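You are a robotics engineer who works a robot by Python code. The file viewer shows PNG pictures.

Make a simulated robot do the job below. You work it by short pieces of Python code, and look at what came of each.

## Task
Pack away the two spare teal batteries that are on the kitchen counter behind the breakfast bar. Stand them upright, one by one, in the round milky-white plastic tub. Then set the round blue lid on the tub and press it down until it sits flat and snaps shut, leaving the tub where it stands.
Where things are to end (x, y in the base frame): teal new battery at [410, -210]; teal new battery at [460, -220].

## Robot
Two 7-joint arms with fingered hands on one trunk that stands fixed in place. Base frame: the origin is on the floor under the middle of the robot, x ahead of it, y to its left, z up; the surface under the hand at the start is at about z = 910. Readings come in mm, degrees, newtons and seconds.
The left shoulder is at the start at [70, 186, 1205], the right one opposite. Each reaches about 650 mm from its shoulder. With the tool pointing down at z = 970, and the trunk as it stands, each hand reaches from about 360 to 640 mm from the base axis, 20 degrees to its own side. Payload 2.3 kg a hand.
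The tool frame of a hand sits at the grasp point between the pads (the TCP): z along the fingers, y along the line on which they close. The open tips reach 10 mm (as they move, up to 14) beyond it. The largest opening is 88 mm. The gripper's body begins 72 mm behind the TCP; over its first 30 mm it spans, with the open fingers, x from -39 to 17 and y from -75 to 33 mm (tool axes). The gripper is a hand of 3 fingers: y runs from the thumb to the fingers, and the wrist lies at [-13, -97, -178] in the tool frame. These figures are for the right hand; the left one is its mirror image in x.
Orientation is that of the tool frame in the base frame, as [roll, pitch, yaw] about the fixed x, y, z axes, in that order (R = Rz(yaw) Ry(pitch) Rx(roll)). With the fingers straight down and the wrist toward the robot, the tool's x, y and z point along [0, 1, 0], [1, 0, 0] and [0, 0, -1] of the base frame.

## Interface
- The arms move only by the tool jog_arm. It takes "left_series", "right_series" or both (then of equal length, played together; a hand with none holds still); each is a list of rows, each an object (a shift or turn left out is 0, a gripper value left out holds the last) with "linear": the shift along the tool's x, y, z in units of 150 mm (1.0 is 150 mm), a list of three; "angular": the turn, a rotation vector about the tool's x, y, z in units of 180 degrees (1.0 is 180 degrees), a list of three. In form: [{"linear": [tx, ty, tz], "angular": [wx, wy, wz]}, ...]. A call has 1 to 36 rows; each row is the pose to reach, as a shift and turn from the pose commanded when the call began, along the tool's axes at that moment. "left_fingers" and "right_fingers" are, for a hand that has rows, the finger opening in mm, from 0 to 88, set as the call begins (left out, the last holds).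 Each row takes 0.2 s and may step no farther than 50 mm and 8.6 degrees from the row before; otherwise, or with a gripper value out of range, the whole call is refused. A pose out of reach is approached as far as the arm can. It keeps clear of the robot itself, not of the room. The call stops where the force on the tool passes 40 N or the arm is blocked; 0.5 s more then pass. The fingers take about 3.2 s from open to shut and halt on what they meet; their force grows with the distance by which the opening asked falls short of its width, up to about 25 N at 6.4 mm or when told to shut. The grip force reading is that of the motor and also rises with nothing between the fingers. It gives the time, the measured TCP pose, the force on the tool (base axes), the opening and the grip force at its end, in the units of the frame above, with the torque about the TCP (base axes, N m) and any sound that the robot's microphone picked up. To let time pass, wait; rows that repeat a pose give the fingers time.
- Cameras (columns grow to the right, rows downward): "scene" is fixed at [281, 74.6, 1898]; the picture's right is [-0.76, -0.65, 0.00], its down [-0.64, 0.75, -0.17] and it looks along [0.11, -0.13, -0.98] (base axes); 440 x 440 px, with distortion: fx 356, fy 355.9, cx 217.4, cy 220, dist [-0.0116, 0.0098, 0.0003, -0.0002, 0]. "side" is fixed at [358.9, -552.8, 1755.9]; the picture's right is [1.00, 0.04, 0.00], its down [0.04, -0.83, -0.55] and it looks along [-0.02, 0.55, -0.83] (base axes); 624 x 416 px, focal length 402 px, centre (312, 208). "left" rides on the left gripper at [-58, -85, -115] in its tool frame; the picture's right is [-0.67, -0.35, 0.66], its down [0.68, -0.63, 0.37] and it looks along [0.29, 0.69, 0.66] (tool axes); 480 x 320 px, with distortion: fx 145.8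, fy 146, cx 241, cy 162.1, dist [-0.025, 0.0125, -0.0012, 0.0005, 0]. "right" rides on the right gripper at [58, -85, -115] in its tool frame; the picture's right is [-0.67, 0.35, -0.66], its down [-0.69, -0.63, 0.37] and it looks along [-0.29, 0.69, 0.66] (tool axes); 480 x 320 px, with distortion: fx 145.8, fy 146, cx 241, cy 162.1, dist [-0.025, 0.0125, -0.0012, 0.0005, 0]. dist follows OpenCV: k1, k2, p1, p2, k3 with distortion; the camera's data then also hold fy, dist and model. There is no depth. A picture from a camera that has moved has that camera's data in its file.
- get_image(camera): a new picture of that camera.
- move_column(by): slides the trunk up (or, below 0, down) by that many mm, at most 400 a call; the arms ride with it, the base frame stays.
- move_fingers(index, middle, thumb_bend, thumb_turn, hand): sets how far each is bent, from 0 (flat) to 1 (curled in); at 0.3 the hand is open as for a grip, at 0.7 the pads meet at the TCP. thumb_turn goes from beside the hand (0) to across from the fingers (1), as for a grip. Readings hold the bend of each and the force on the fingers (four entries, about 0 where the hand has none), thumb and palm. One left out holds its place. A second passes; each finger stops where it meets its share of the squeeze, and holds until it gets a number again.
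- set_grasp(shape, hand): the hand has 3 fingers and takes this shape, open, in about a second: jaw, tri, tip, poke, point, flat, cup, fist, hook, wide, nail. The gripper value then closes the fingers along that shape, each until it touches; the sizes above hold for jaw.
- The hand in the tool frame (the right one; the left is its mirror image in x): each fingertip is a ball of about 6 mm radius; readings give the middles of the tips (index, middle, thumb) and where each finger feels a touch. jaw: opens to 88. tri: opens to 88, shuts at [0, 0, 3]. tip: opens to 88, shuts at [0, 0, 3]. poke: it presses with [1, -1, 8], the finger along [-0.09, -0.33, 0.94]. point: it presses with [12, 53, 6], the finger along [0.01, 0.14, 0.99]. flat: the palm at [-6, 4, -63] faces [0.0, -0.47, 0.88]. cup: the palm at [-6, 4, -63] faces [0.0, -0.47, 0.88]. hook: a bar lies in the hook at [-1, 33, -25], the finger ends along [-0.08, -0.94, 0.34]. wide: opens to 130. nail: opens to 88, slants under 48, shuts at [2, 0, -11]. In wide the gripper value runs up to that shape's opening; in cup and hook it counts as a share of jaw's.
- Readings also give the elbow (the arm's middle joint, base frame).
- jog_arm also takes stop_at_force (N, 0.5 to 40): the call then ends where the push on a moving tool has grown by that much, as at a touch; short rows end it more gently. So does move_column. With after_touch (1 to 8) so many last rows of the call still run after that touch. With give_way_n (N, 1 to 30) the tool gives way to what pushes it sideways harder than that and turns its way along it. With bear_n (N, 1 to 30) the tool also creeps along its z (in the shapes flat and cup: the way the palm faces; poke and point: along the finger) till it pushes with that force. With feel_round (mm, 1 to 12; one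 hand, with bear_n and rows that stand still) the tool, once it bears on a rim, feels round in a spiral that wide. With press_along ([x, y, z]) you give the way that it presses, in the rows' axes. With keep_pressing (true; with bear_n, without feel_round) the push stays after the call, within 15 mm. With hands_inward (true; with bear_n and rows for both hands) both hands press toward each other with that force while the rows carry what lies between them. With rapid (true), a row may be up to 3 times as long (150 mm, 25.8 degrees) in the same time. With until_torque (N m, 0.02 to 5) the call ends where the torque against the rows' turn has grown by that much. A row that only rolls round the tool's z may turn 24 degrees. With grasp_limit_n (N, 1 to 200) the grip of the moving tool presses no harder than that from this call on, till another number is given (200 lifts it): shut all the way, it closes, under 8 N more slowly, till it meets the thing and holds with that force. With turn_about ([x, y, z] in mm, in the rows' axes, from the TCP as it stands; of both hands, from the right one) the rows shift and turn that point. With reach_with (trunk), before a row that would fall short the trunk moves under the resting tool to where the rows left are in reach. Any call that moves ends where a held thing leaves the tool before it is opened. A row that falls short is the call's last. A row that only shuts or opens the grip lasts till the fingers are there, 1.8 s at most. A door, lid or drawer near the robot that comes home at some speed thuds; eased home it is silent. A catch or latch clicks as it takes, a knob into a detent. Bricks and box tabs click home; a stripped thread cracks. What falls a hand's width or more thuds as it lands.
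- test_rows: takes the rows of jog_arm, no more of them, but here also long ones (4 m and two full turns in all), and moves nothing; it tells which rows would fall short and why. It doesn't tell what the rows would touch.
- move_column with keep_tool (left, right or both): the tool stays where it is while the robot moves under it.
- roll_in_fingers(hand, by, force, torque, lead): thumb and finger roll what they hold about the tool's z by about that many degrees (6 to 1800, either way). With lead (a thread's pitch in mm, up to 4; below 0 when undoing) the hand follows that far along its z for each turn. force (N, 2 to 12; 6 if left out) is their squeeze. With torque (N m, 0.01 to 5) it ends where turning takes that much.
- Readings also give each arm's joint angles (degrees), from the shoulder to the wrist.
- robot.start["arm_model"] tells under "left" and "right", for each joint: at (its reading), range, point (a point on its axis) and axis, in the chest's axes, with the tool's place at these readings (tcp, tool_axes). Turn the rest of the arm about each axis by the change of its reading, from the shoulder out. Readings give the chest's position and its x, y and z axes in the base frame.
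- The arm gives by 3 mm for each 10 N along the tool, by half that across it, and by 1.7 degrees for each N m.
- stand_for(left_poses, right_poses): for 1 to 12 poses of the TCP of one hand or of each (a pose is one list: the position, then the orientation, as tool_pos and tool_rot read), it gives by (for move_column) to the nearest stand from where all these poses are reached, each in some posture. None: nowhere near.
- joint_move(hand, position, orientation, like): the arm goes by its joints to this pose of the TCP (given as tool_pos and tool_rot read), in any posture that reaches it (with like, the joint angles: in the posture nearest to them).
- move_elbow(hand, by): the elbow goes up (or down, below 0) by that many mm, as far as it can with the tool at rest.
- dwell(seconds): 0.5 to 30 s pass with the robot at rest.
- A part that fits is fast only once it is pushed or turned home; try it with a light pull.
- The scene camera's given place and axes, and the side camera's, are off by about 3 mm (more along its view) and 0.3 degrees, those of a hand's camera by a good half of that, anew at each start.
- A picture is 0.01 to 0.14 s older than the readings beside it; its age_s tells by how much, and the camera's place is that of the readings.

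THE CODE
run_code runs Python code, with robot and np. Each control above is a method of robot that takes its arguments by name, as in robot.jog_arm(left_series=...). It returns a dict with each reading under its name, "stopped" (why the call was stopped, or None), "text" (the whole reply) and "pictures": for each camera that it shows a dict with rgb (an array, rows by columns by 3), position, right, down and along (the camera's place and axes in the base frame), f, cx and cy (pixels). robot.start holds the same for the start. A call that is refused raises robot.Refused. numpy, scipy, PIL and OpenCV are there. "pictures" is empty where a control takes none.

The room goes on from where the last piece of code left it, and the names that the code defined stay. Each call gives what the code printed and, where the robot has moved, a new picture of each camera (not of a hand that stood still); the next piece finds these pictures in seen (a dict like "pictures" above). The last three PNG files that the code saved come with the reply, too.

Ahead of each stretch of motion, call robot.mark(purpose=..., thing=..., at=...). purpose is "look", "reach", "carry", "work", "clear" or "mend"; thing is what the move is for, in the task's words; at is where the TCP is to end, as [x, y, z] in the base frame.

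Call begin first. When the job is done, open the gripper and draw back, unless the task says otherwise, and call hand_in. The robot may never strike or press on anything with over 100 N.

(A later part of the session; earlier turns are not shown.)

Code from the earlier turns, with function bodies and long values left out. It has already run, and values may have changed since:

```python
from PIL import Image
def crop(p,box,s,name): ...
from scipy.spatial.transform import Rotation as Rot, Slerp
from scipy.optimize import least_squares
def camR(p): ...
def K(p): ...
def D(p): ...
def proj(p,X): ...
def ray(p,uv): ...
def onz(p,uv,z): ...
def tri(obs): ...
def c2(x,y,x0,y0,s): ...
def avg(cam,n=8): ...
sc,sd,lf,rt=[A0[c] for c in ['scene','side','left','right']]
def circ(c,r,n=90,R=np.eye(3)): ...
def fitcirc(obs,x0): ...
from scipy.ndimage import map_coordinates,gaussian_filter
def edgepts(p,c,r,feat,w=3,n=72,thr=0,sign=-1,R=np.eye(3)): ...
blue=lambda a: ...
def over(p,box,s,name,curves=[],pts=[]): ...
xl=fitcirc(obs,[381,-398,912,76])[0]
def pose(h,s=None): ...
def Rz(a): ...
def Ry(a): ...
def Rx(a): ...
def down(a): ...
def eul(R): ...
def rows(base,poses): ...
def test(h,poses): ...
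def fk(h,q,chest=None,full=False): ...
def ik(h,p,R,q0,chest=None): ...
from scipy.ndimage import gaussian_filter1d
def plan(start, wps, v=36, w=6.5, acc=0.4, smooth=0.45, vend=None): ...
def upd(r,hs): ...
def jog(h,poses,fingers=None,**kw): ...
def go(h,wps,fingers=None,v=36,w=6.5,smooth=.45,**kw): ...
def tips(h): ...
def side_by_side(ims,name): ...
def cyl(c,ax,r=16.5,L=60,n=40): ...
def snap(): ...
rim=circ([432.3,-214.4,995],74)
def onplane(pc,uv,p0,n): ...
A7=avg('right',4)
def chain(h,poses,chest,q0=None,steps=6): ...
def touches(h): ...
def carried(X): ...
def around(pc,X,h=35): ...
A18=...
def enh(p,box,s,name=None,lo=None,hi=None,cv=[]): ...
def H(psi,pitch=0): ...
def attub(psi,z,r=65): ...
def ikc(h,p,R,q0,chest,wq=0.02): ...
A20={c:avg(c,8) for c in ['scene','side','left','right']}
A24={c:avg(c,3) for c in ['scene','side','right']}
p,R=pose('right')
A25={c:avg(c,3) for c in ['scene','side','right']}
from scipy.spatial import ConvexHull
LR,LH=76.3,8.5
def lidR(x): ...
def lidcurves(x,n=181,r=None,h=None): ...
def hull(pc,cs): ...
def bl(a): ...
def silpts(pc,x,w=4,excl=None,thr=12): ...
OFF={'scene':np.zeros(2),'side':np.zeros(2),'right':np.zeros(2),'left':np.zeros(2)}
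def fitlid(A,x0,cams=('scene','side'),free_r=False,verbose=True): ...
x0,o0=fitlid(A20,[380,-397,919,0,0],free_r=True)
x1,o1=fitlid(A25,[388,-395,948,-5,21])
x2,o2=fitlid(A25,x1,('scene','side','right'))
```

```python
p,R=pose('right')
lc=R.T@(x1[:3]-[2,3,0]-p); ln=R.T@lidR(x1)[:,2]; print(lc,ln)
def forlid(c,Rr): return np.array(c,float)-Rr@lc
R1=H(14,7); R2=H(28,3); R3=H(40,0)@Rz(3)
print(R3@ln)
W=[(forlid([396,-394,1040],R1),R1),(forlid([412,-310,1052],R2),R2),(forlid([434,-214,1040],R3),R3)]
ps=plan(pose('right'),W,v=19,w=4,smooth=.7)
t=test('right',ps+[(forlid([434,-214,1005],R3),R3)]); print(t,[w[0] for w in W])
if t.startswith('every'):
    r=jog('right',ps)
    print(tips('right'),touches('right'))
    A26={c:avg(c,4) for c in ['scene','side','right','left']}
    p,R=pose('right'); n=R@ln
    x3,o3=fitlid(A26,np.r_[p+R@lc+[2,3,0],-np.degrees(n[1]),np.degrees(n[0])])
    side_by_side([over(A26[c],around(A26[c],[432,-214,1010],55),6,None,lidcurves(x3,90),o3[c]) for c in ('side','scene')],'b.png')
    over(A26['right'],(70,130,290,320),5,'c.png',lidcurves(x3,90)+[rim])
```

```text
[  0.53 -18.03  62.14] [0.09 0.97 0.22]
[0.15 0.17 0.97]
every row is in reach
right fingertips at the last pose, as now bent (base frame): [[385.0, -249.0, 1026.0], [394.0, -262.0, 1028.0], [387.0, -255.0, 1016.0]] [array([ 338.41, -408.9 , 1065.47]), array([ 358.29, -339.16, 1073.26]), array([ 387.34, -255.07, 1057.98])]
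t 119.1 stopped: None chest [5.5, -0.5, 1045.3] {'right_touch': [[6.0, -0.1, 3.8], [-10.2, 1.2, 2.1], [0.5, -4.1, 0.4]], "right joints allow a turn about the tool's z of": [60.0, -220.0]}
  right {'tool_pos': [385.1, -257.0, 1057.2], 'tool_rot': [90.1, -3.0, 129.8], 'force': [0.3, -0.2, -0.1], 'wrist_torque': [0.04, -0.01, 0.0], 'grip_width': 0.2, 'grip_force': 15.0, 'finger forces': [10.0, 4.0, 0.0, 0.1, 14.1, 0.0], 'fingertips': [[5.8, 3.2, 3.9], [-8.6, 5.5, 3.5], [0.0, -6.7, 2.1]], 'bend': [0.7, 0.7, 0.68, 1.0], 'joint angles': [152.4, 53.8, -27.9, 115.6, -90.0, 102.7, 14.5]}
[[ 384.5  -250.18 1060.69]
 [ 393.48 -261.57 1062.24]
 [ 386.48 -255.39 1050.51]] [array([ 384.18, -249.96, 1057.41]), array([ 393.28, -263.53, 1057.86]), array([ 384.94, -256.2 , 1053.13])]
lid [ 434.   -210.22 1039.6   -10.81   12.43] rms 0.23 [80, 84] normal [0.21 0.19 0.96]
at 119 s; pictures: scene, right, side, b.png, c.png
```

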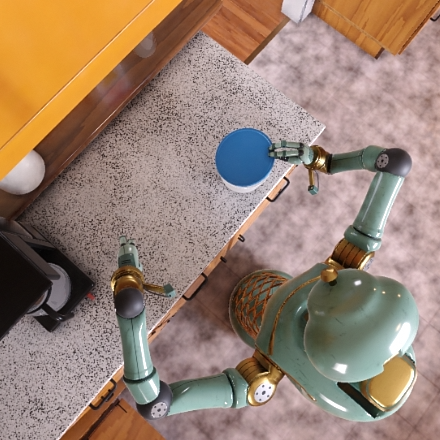

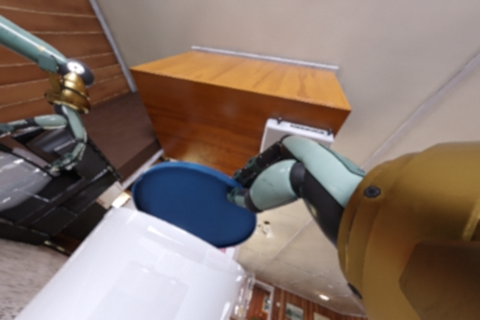

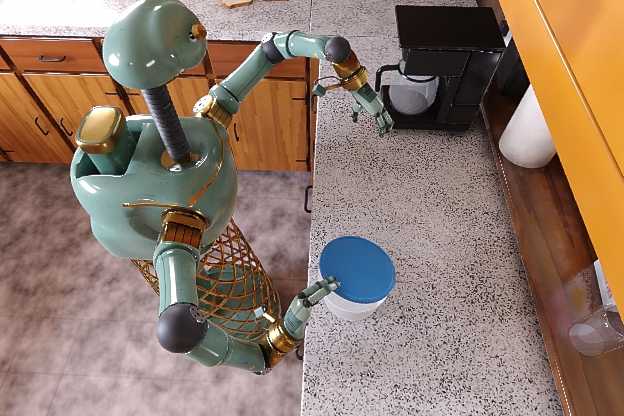

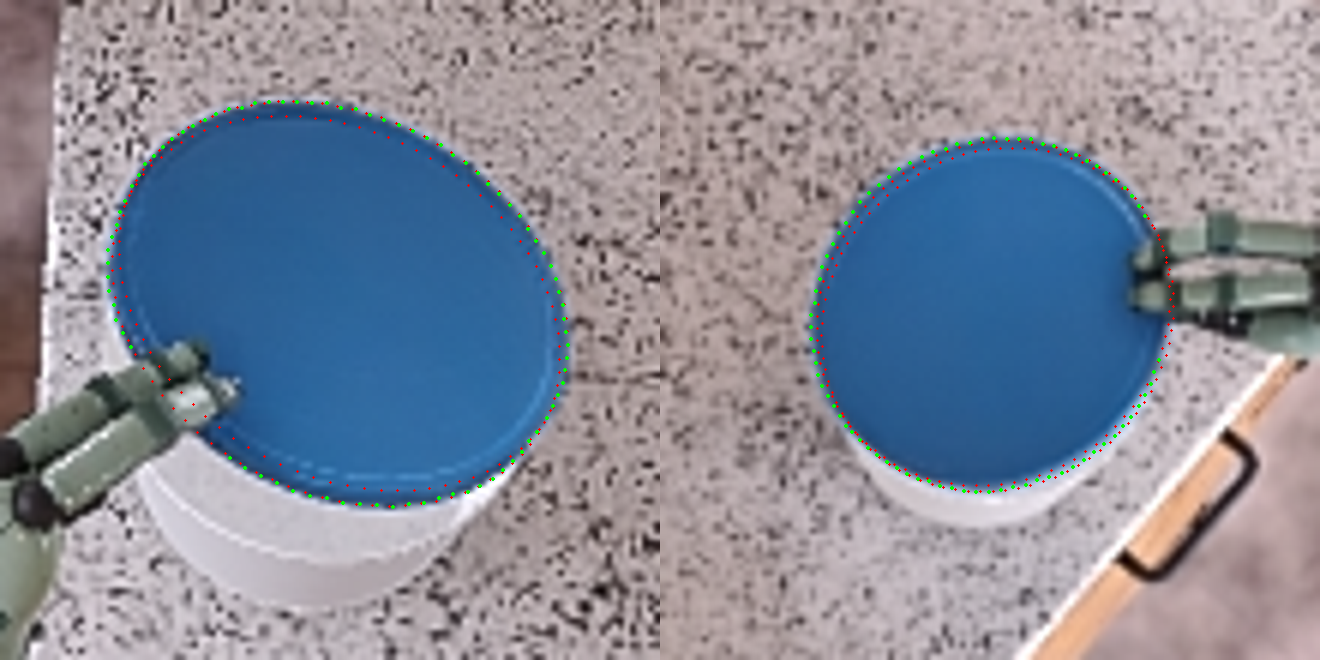

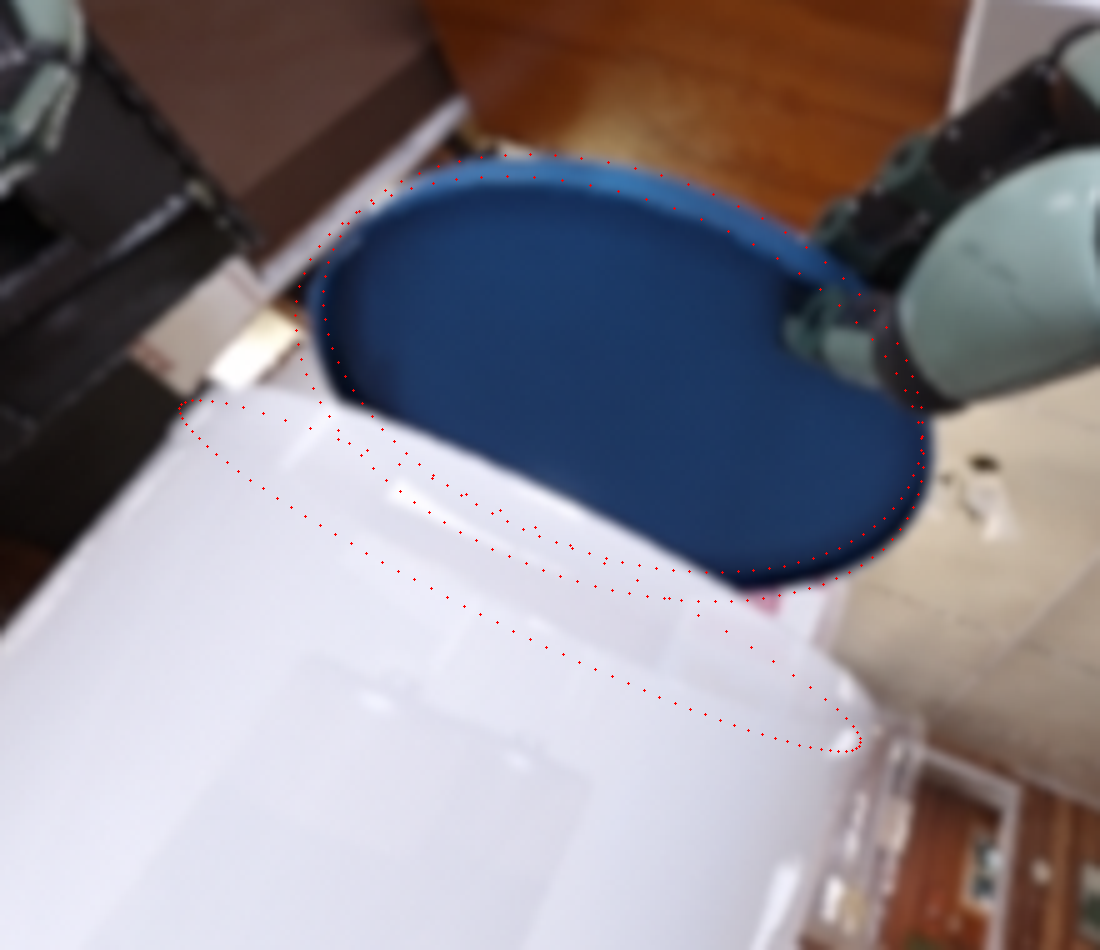

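```python
def polar(pc,c,z,r0=62,r1=84):
    th=np.radians(np.arange(0,360,.4)); rr=np.arange(r0,r1,.1)
    X=np.stack([c[0]+rr[:,None]*np.cos(th),c[1]+rr[:,None]*np.sin(th),z+0*rr[:,None]*th],-1)
    uv=proj(pc,X.reshape(-1,3)); a=np.array(pc['rgb'],float)
    return np.stack([map_coordinates(a[...,k],[uv[:,1],uv[:,0]],order=3) for k in range(3)],-1).reshape(len(rr),len(th),3),rr,th
ims=[]
RC={}
for c,c0 in (('scene',[433.5,-211.5]),('side',[431,-215])):
    c0=np.array(c0,float)
    for it in range(3):
        I,rr,th=polar(A20[c],c0,999)
        G=gaussian_filter(I.mean(2),(3,20),mode=('nearest','wrap')); g=-np.gradient(G,axis=0)
        m=(rr>70)&(rr<78.5); re=rr[m][np.argmax(g[m],0)]; wt=g[m].max(0)
        ok=wt>np.percentile(wt,25)
        s=least_squares(lambda x:(x[0]*np.cos(th)+x[1]*np.sin(th)+x[2]-re)[ok],[0,0,74],loss='cauchy',f_scale=.4)
        c0+=s.x[:2]
    print(c,c0,s.x[2],np.median(abs(s.fun))); RC[c]=c0
    I,rr,th=polar(A20[c],c0,999); I[np.argmin(abs(rr-s.x[2])),::6]=[255,0,0]; ims.append(I)
Image.fromarray(np.clip(np.vstack(ims),0,255).astype(np.uint8)).save('a.png')
rim2=[circ([432.3,-214.4,999],73.5)]
side_by_side([over(a,b,3,None,rim2) for a,b in ((A7,(130,60,310,270)),(A18,(120,90,320,300)))],'b.png')
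side_by_side([over(A20['right'],(110,20,225,135),5,None,rim2),over(A25['right'],(0,0,170,180),4,None,rim2)],'c.png')
```

```text
scene [ 431.94 -212.36] 74.1244107521957 0.12226730002872443
side [ 429.57 -215.21] 74.12000554812953 0.08164903780603083
at 119 s; pictures: a.png, b.png, c.png
```

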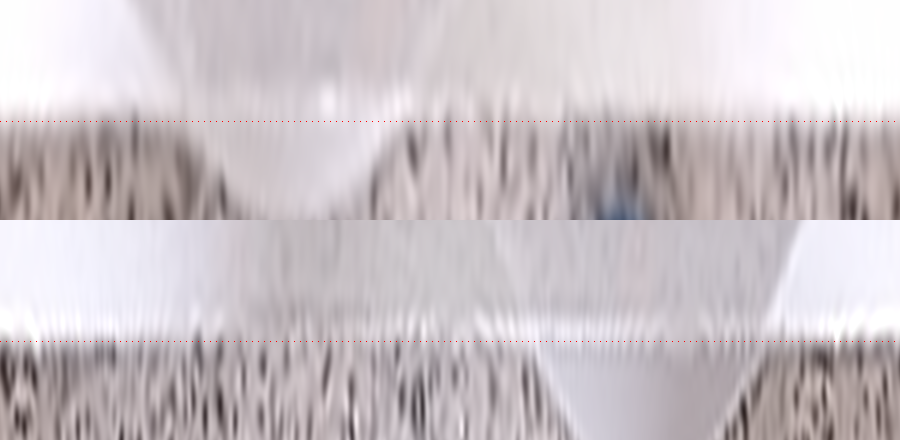

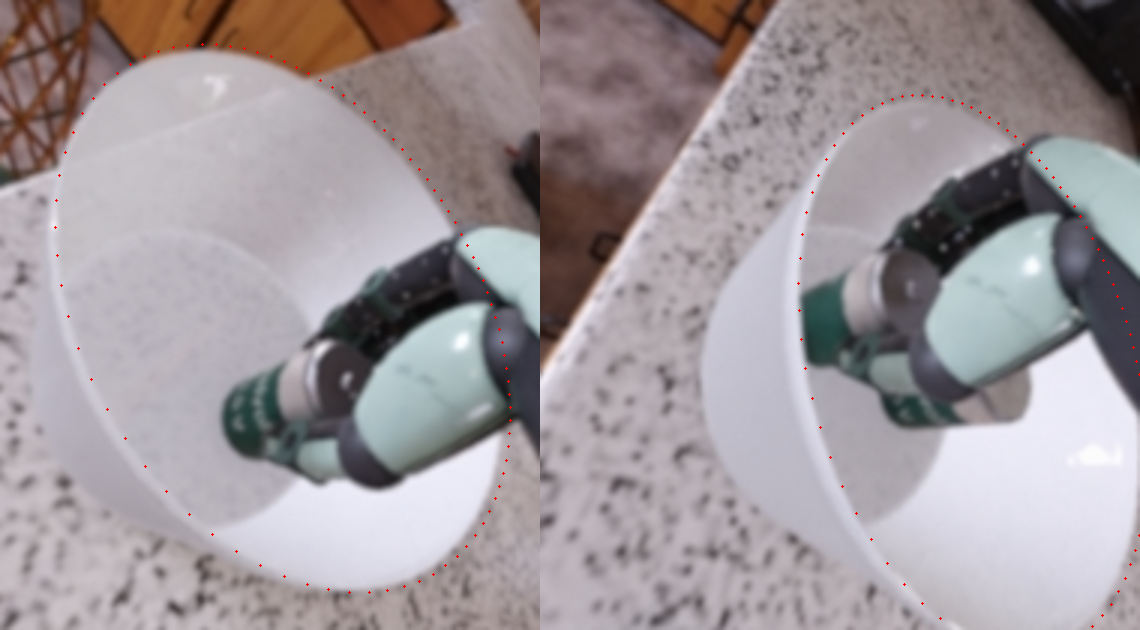

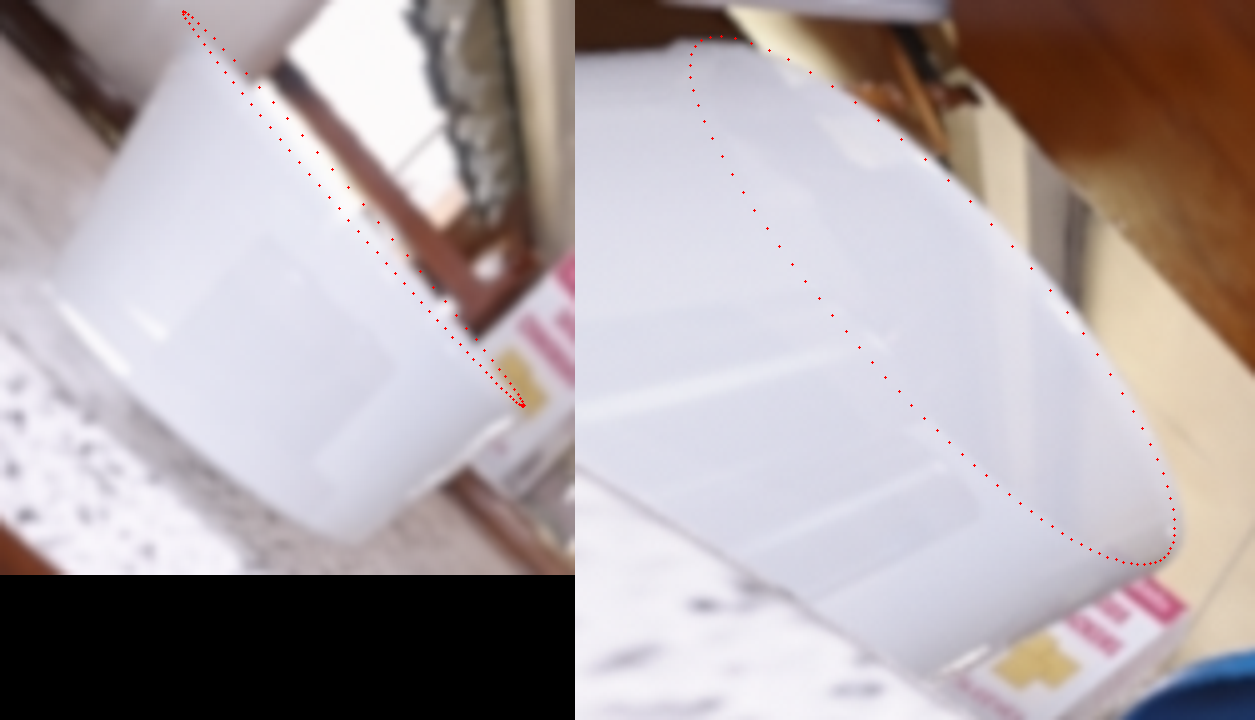

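```python
TCc=np.array([430.9,-213.7,998.])
OFF['scene']=proj(sc,[431.94,-212.36,999])[0]-proj(sc,TCc)[0]
OFF['side']=proj(sd,[429.57,-215.21,999])[0]-proj(sd,TCc)[0]
LR=76.6
dr=np.array([np.cos(np.radians(40)),np.sin(np.radians(40)),0]); lt=np.array([-dr[1],dr[0],0])
def report(x):
    n=lidR(x)[:,2]; f=dr-n*(n@dr); f/=np.linalg.norm(f)
    cb=x[:3]-LH*n; F=cb+LR*f; N=cb-LR*f
    print('tilt',np.degrees(np.arcsin(n@dr)).round(1),'roll',np.degrees(np.arcsin(n@lt)).round(1),'lateral',((cb-TCc)@lt).round(1),'far r,z',((F-TCc)@dr).round(1),F[2].round(1),'near r,z',((N-TCc)@dr).round(1),N[2].round(1))
    return F,n
fitlid(A20,[380,-397,919,0,0],free_r=True)
fitlid(A26,x3,free_r=True)
x3,o3=fitlid(A26,x3); F,n=report(x3)
p,R=pose('right'); Ft=R.T@(F-p); nt=R.T@n; ct=R.T@(x3[:3]-p)
ndes=dr*np.sin(np.radians(12.5))+np.array([0,0,np.cos(np.radians(12.5))])
R4=Rot.align_vectors([ndes],[n])[0].as_matrix()@R
Fd=TCc+79*dr+[0,0,3]
p4=Fd-R4@Ft; print(p4,eul(R4))
ps=plan(pose('right'),[(p4,R4)],v=7,w=1.5); t=test('right',ps+[(p4-[0,0,18],R4)]); print(t)
def look(name='b.png'):
    global AL,xl
    AL={c:avg(c,4) for c in ['scene','side','right']}
    p,R=pose('right'); n=R@nt
    xl,o=fitlid(AL,np.r_[p+R@ct,-np.degrees(n[1]),np.degrees(n[0])]); report(xl)
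    side_by_side([over(AL[c],around(AL[c],[425,-220,1000],52),6,None,[],o[c]) for c in ('side','scene')],name)
    over(AL['right'],(110,130,290,280),6,'c.png')
if t.startswith('every'):
    r=jog('right',ps); look()
```

```text
lid [ 380.34 -397.15  919.59    1.63    0.12   76.96] rms 0.12 [80, 71] normal [ 0.   -0.03  1.  ]
lid [ 434.25 -210.08 1041.35  -10.94   11.53   76.29] rms 0.12 [80, 84] normal [0.2  0.19 0.96]
lid [ 434.34 -209.99 1041.2   -11.19   12.01] rms 0.12 [80, 84] normal [0.21 0.19 0.96]
tilt 16.4 roll 0.8 lateral 0.5 far r,z 76.1 1011.4 near r,z -70.9 1054.7
[ 385.38 -257.18 1037.16] [ 86.2   -3.83 129.85]
every row is in reach
right fingertips at the last pose, as now bent (base frame): [[385.0, -250.0, 1024.0], [394.0, -262.0, 1025.0], [387.0, -255.0, 1013.0]]
t 121.0 stopped: None chest [4.1, -0.8, 1045.8] {'right_touch': [[4.7, -0.2, 3.0], [-9.5, 0.1, 0.9], [0.6, -4.3, 0.2]], "right joints allow a turn about the tool's z of": [60.0, -210.0]}
  right {'tool_pos': [386.0, -256.4, 1040.2], 'tool_rot': [86.4, -3.8, 130.0], 'force': [-0.5, -0.8, -0.4], 'wrist_torque': [0.02, -0.01, 0.01], 'grip_width': 0.6, 'grip_force': 14.6, 'finger forces': [10.3, 3.0, 0.1, 0.0, 13.3, 0.1], 'fingertips': [[4.2, 3.1, 3.0], [-8.6, 4.4, 1.7], [1.1, -7.3, 2.2]], 'bend': [0.7, 0.71, 0.68, 1.0], 'joint angles': [145.9, 65.1, -17.7, 112.1, -96.0, 98.0, 11.8]}
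lid [ 436.05 -209.07 1026.54   -2.77   14.53] rms 0.11 [78, 84] normal [0.25 0.05 0.97]
tilt 12.9 roll -7.2 lateral 1.3 far r,z 79.7 1001.4 near r,z -69.6 1035.3
at 121 s; pictures: scene, right, side, b.png, c.png
```

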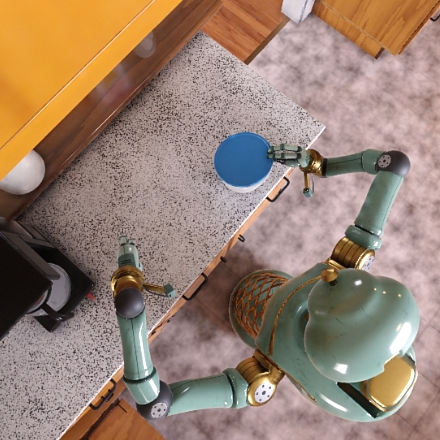

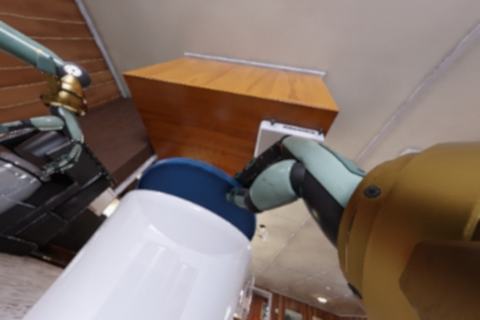

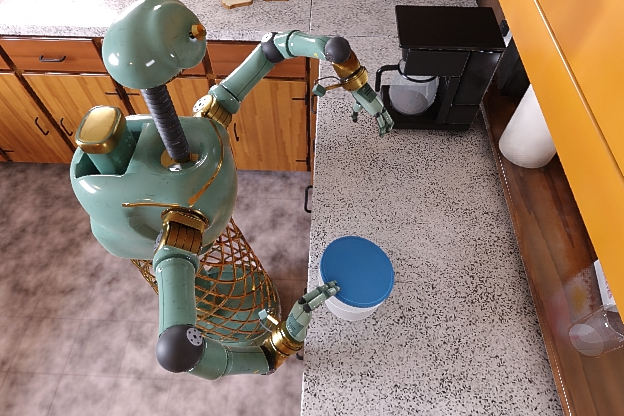

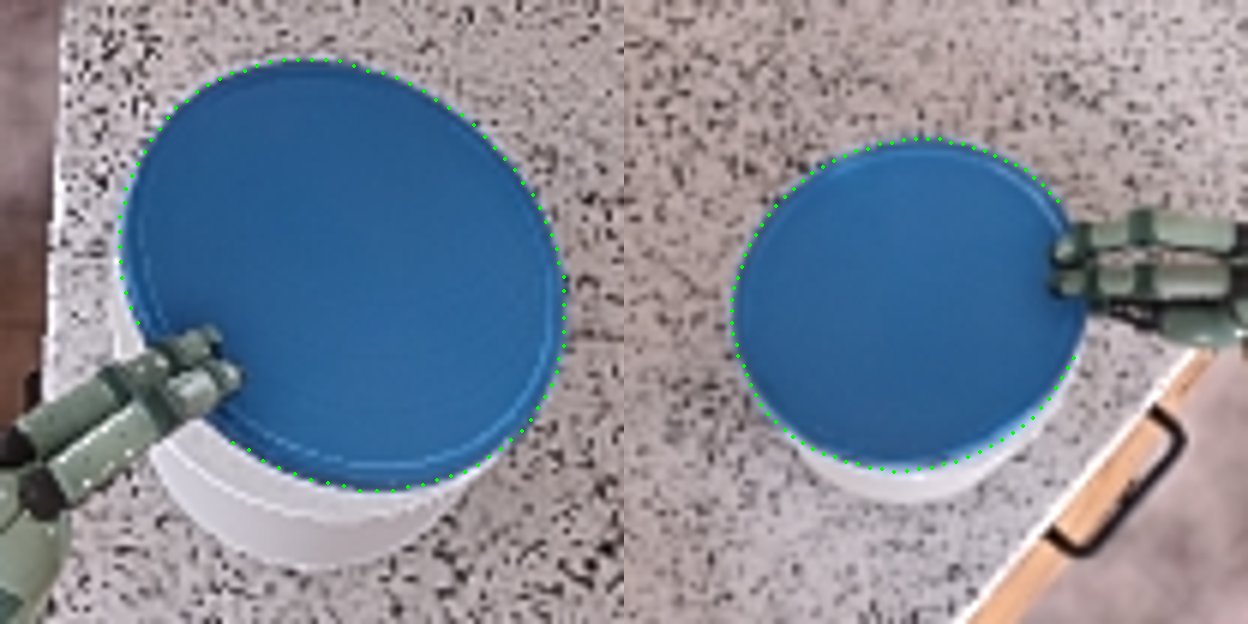

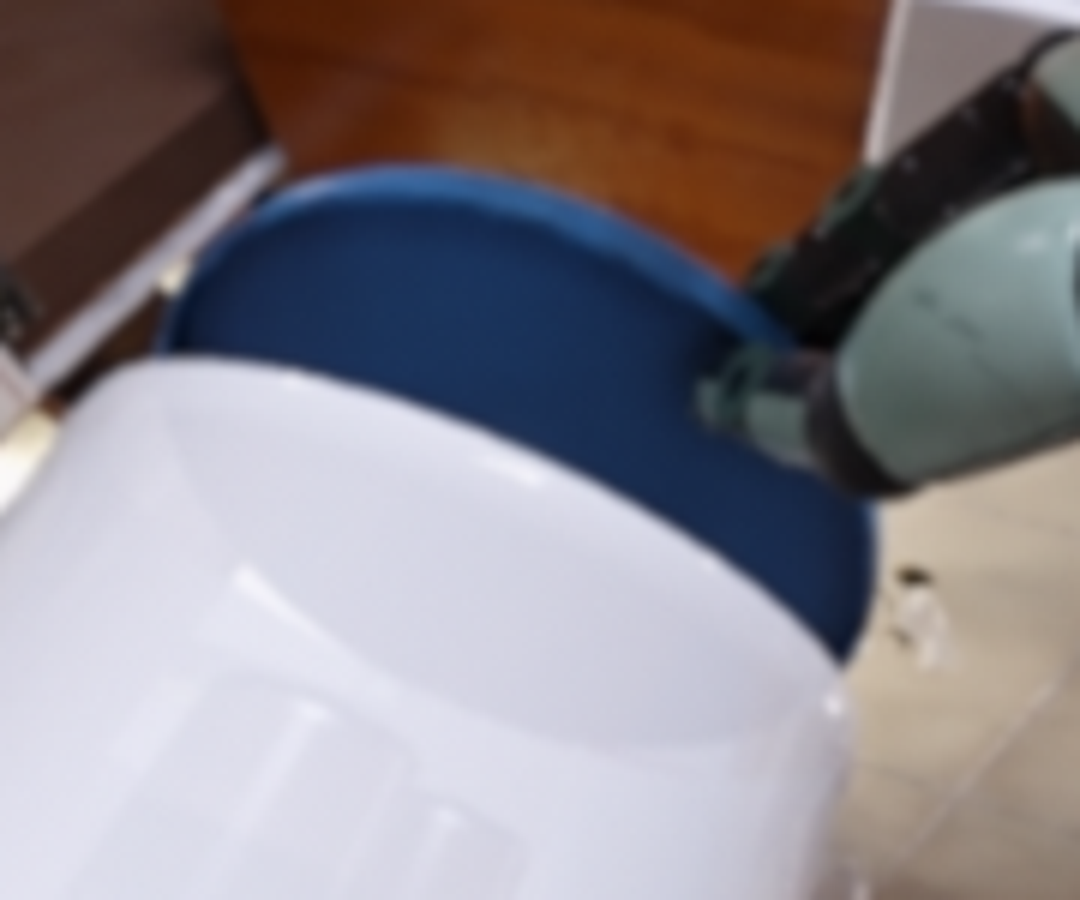

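```python
p,R=pose('right'); nt=R.T@lidR(xl)[:,2]; ct=R.T@(xl[:3]-p)
R5=Rot.from_rotvec(np.radians(-6)*dr).as_matrix()@R
print(np.degrees(np.arcsin((R5@nt)@lt)))
p5=p-lt*1.0+[0,0,-13]
sl=Slerp([0,1],Rot.from_matrix([R,R5]))
ps=[(p+(p5-p)*s,sl(min(1,s*2)).as_matrix()) for s in np.linspace(0,1,9)[1:]]
r=jog('right',ps,stop_at_force=2.5); look()
```

```text
-1.302883569411347
t 123.0 stopped: None chest [4.1, -0.9, 1045.8] {'right_touch': [[3.9, -0.6, 3.0], [-7.5, -0.3, 0.6], [0.6, -3.4, 1.0]], "right joints allow a turn about the tool's z of": [70.0, -200.0]}
  right {'tool_pos': [387.2, -257.3, 1024.6], 'tool_rot': [86.0, 1.9, 129.9], 'force': [0.4, 0.4, -0.1], 'wrist_torque': [0.01, -0.04, -0.02], 'grip_width': 0.6, 'grip_force': 14.9, 'finger forces': [10.6, 3.4, 0.1, 0.1, 13.9, 0.0], 'fingertips': [[4.2, 3.1, 3.0], [-8.3, 4.0, 2.1], [0.2, -7.0, 1.6]], 'bend': [0.7, 0.71, 0.68, 1.0], 'joint angles': [137.0, 67.1, -9.9, 106.4, -100.5, 99.5, 8.7]}
lid [ 437.89 -210.15 1014.61   -8.1     9.06] rms 0.16 [79, 84] normal [0.16 0.14 0.98]
tilt 12.1 roll 0.4 lateral -1.8 far r,z 80.7 990.2 near r,z -69.0 1022.4
at 123 s; pictures: scene, right, side, b.png, c.png
```

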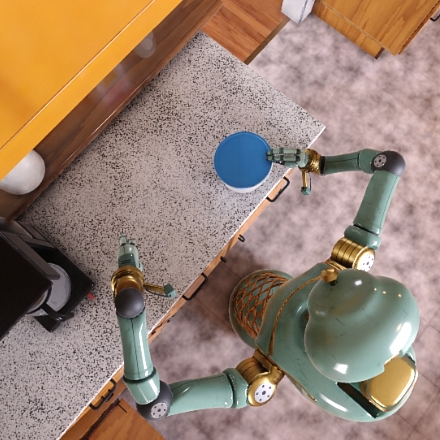

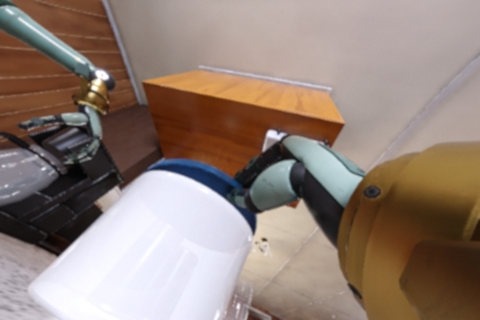

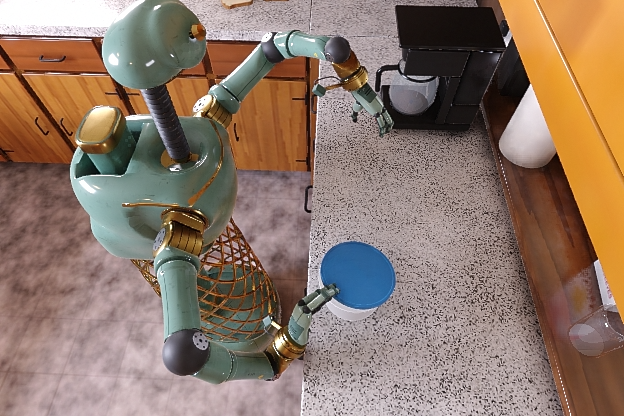

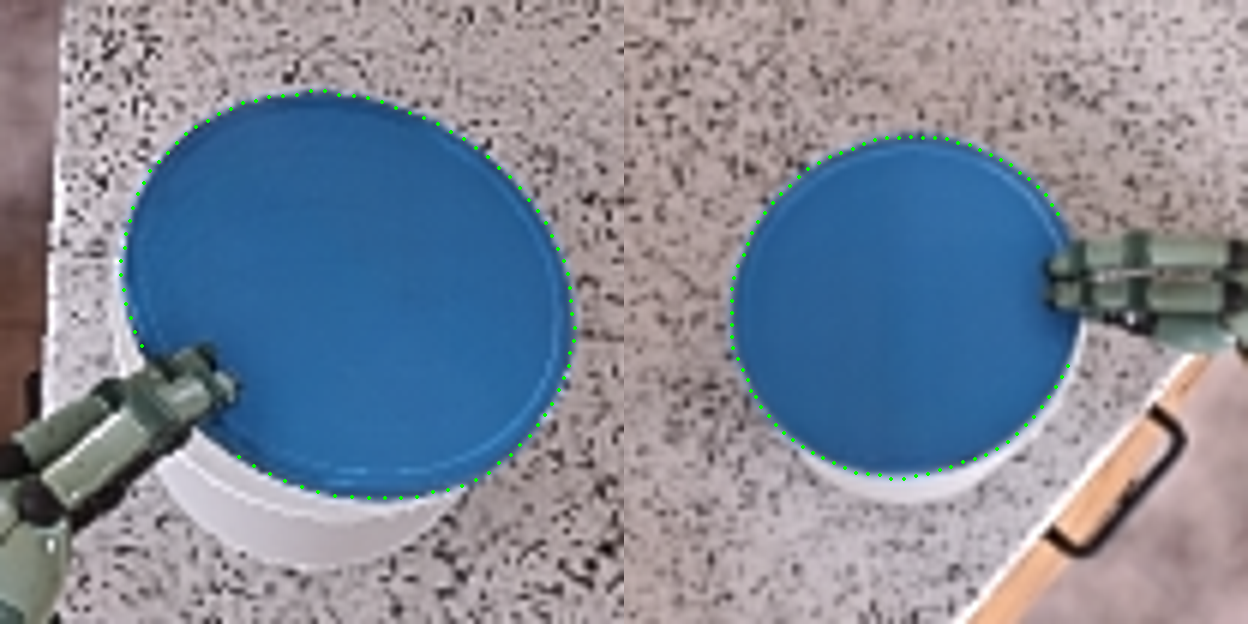

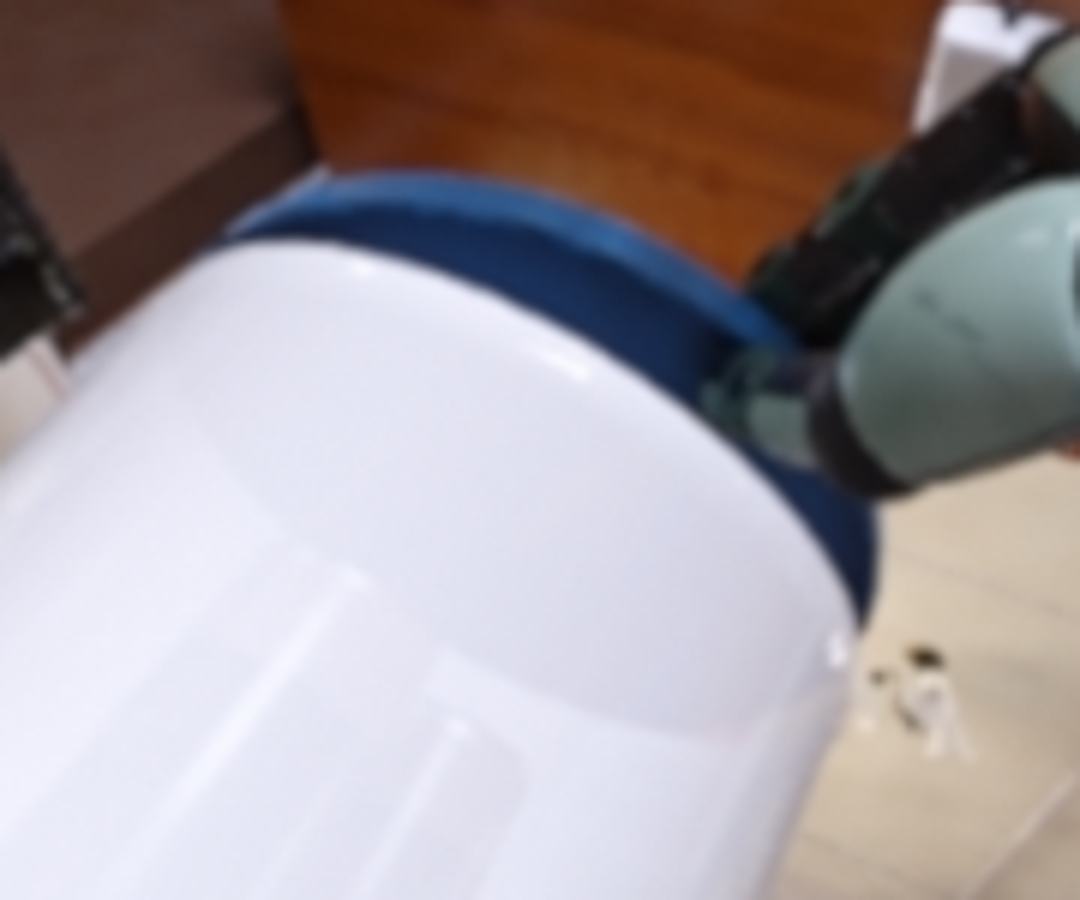

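```python
p,R=pose('right'); nt=R.T@lidR(xl)[:,2]; ct=R.T@(xl[:3]-p)
d=-dr*4.2+lt*1.7
r=jog('right',[(p+d*s,R) for s in (.25,.5,.75,1)],stop_at_force=2.5); look('a.png')
r=upd(robot.move_fingers(index=.52,middle=.52,hand='right'),['right']); look()
```

```text
t 124.7 stopped: None chest [4.2, -0.6, 1045.7] {'right_touch': [[3.9, -0.2, 2.9], [-8.5, 0.3, 1.1], [0.1, -3.3, 0.2]], "right joints allow a turn about the tool's z of": [70.0, -200.0]}
  right {'tool_pos': [381.6, -259.3, 1024.5], 'tool_rot': [86.1, 2.2, 130.1], 'force': [0.6, 0.2, 0.5], 'wrist_torque': [0.0, -0.03, 0.02], 'grip_width': 0.6, 'grip_force': 15.4, 'finger forces': [10.6, 3.3, 0.1, 0.0, 14.1, 0.1], 'fingertips': [[4.2, 3.1, 3.0], [-8.3, 4.0, 2.1], [0.2, -7.0, 1.6]], 'bend': [0.7, 0.71, 0.68, 1.0], 'joint angles': [141.6, 71.0, -11.9, 106.9, -103.9, 96.2, 9.6]}
lid [ 433.49 -212.04 1015.09   -7.85    8.98] rms 0.13 [79, 84] normal [0.16 0.14 0.98]
tilt 11.9 roll 0.2 lateral -0.4 far r,z 76.2 990.9 near r,z -73.7 1022.6
t 126.0 stopped: None chest [4.0, -0.9, 1045.7] {'left_mean force': [0.1, 0.17, 0.04], 'right_mean force': [0.22, 0.18, 0.03]}
  right {'tool_pos': [381.4, -259.6, 1024.7], 'tool_rot': [86.1, 2.2, 130.1], 'force': [-0.3, 1.0, -0.6], 'wrist_torque': [-0.01, 0.01, -0.02], 'grip_width': 11.6, 'grip_force': 0.0, 'finger forces': [0.0, 0.1, 0.1, 0.0, 0.0, 0.1], 'fingertips': [[4.1, 18.3, 3.4], [-9.1, 24.2, 2.9], [0.2, -7.0, 1.6]], 'bend': [0.57, 0.54, 0.67, 1.0], 'joint angles': [141.7, 70.9, -11.9, 106.9, -103.9, 96.2, 9.6]}
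lid [ 433.71 -211.58 1016.76   -8.96   10.09] rms 0.14 [79, 83] normal [0.17 0.15 0.97]
tilt 13.5 roll 0.4 lateral -0.2 far r,z 76.0 990.6 near r,z -73.0 1026.4
at 126 s; pictures: scene, right, side, a.png, b.png, c.png
```

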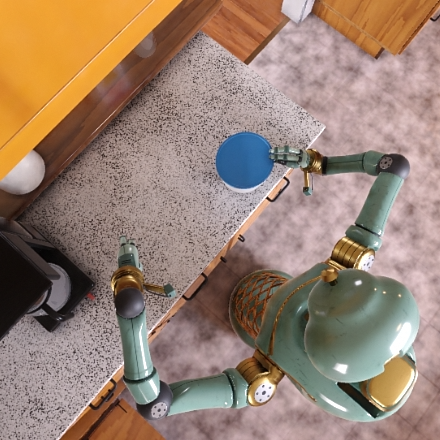

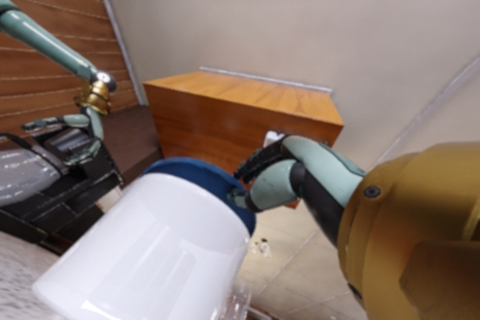

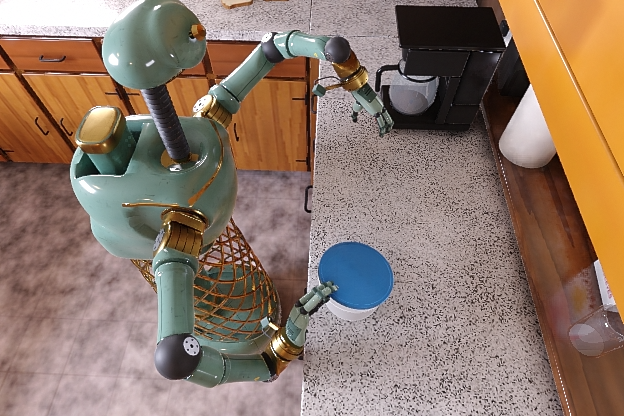

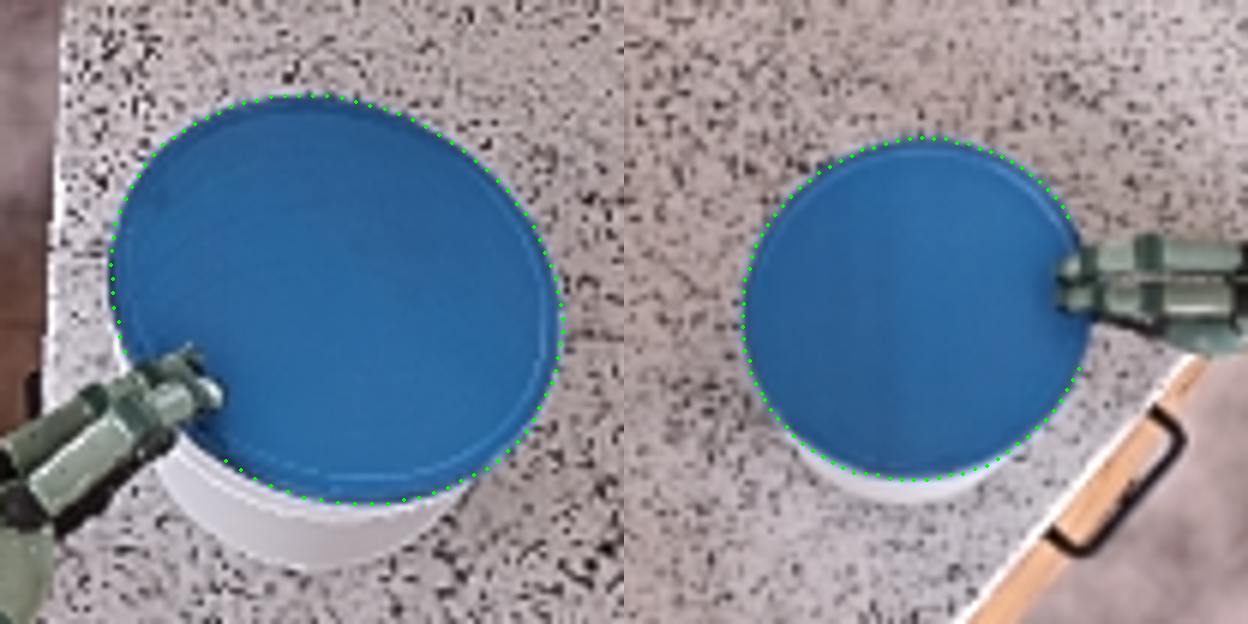

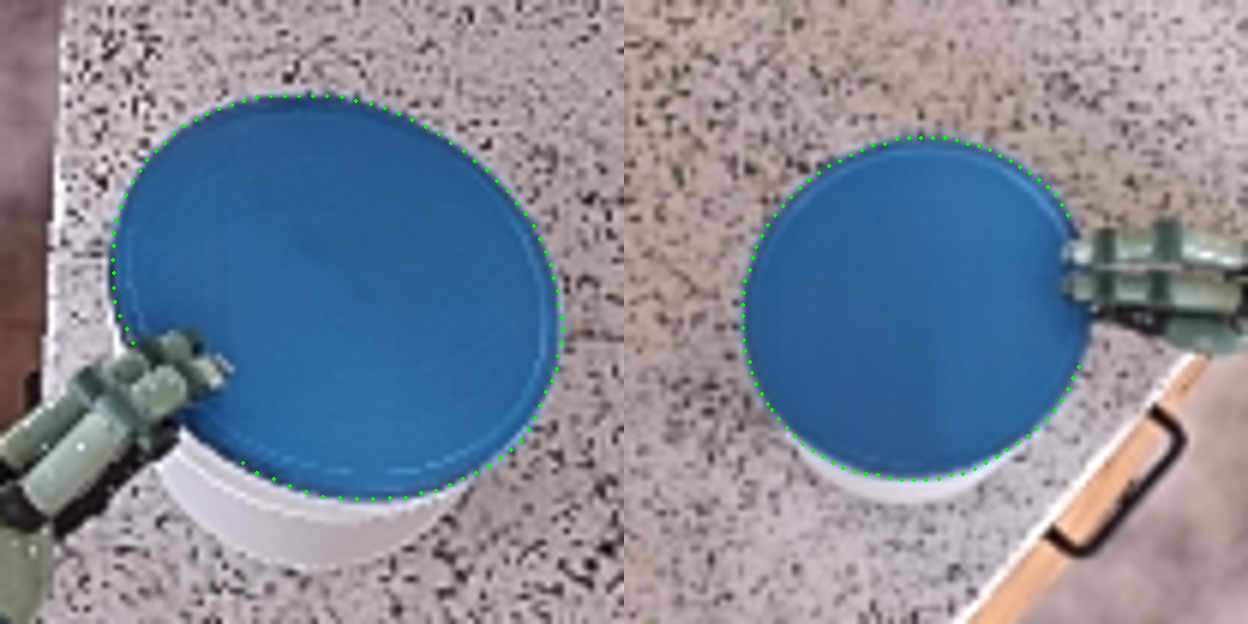

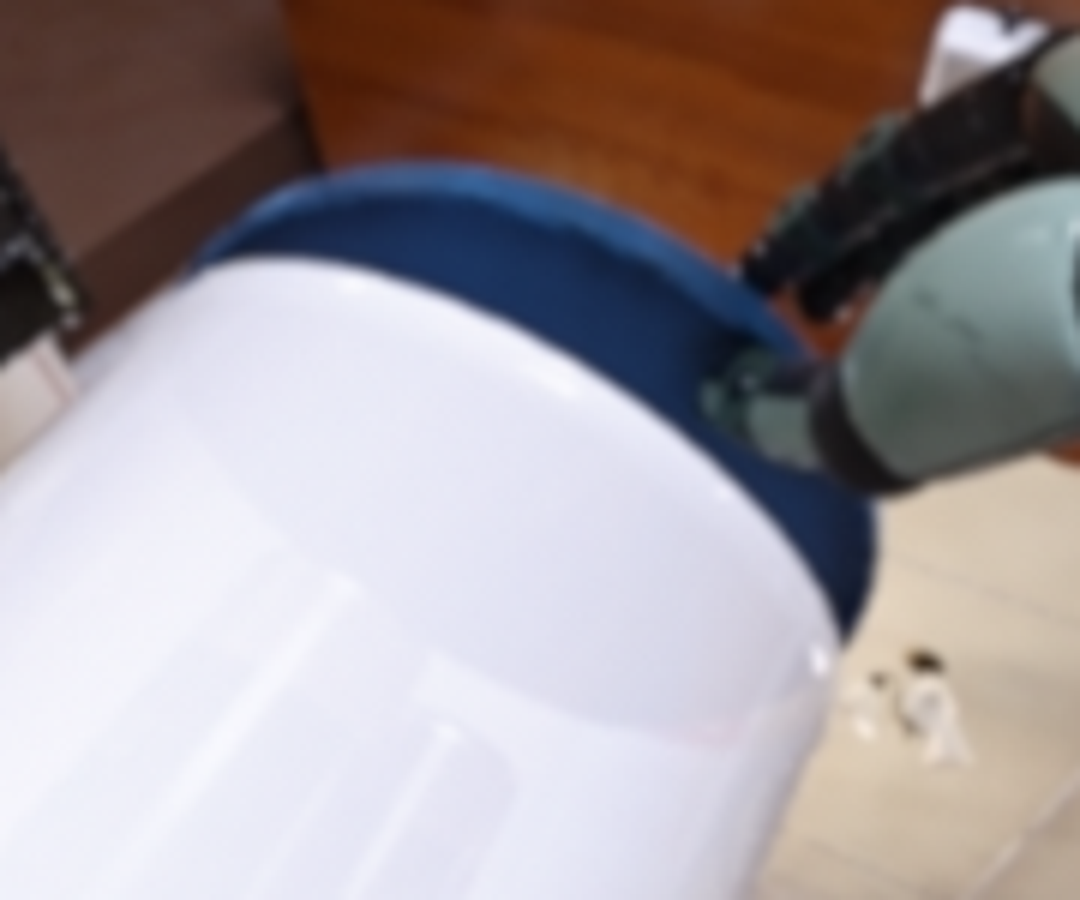

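```python
p,R=pose('right')
pv=np.array([0,-14,-10.]); Pv=p+R@pv
R6=H(40,19)
sl=Slerp([0,1],Rot.from_matrix([R,R6]))
ps=[]
for s in np.linspace(0,1,8)[1:]:
    Rk_=sl(s).as_matrix(); ps.append((Pv+np.array([0,0,-6.5])*s-dr*4*s-Rk_@pv,Rk_))
r=jog('right',ps,stop_at_force=2.5)
def look2(x0):
    global AL,xl
    AL={c:avg(c,4) for c in ['scene','side','right']}
    xl,o=fitlid(AL,x0); report(xl)
    side_by_side([over(AL[c],around(AL[c],[425,-220,1000],52),6,None,[],[]) for c in ('side','scene')],'b.png')
    over(AL['right'],(110,110,290,280),6,'c.png')
print(tips('right'),touches('right')); look2([432,-213,1012,-6,7])
```

```text
t 127.8 stopped: None chest [5.0, -0.8, 1045.4] {"right joints allow a turn about the tool's z of": [60.0, -220.0]}
  right {'tool_pos': [382.7, -256.9, 1013.9], 'tool_rot': [109.1, 0.0, 130.2], 'force': [-0.4, -0.7, -0.7], 'wrist_torque': [-0.01, -0.03, -0.03], 'grip_width': 17.9, 'grip_force': 0.0, 'finger forces': [0.0, 0.0, 0.0, 0.0, 0.0, 0.0], 'fingertips': [[4.7, 25.7, 3.4], [-8.6, 26.1, 2.9], [0.2, -7.0, 1.6]], 'bend': [0.52, 0.52, 0.68, 1.0], 'joint angles': [157.6, 48.3, -37.9, 115.5, -96.2, 91.8, 16.6]}
[[ 388.54 -245.81 1037.07]
 [ 396.87 -256.19 1037.61]
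 [ 381.98 -257.25 1006.76]] []
lid [ 432.67 -211.96 1011.66   -6.15    6.37] rms 0.13 [79, 82] normal [0.11 0.11 0.99]
tilt 8.8 roll 0.6 lateral 0.1 far r,z 76.9 991.5 near r,z -74.5 1015.0
at 128 s; pictures: scene, right, side, b.png, c.png
```

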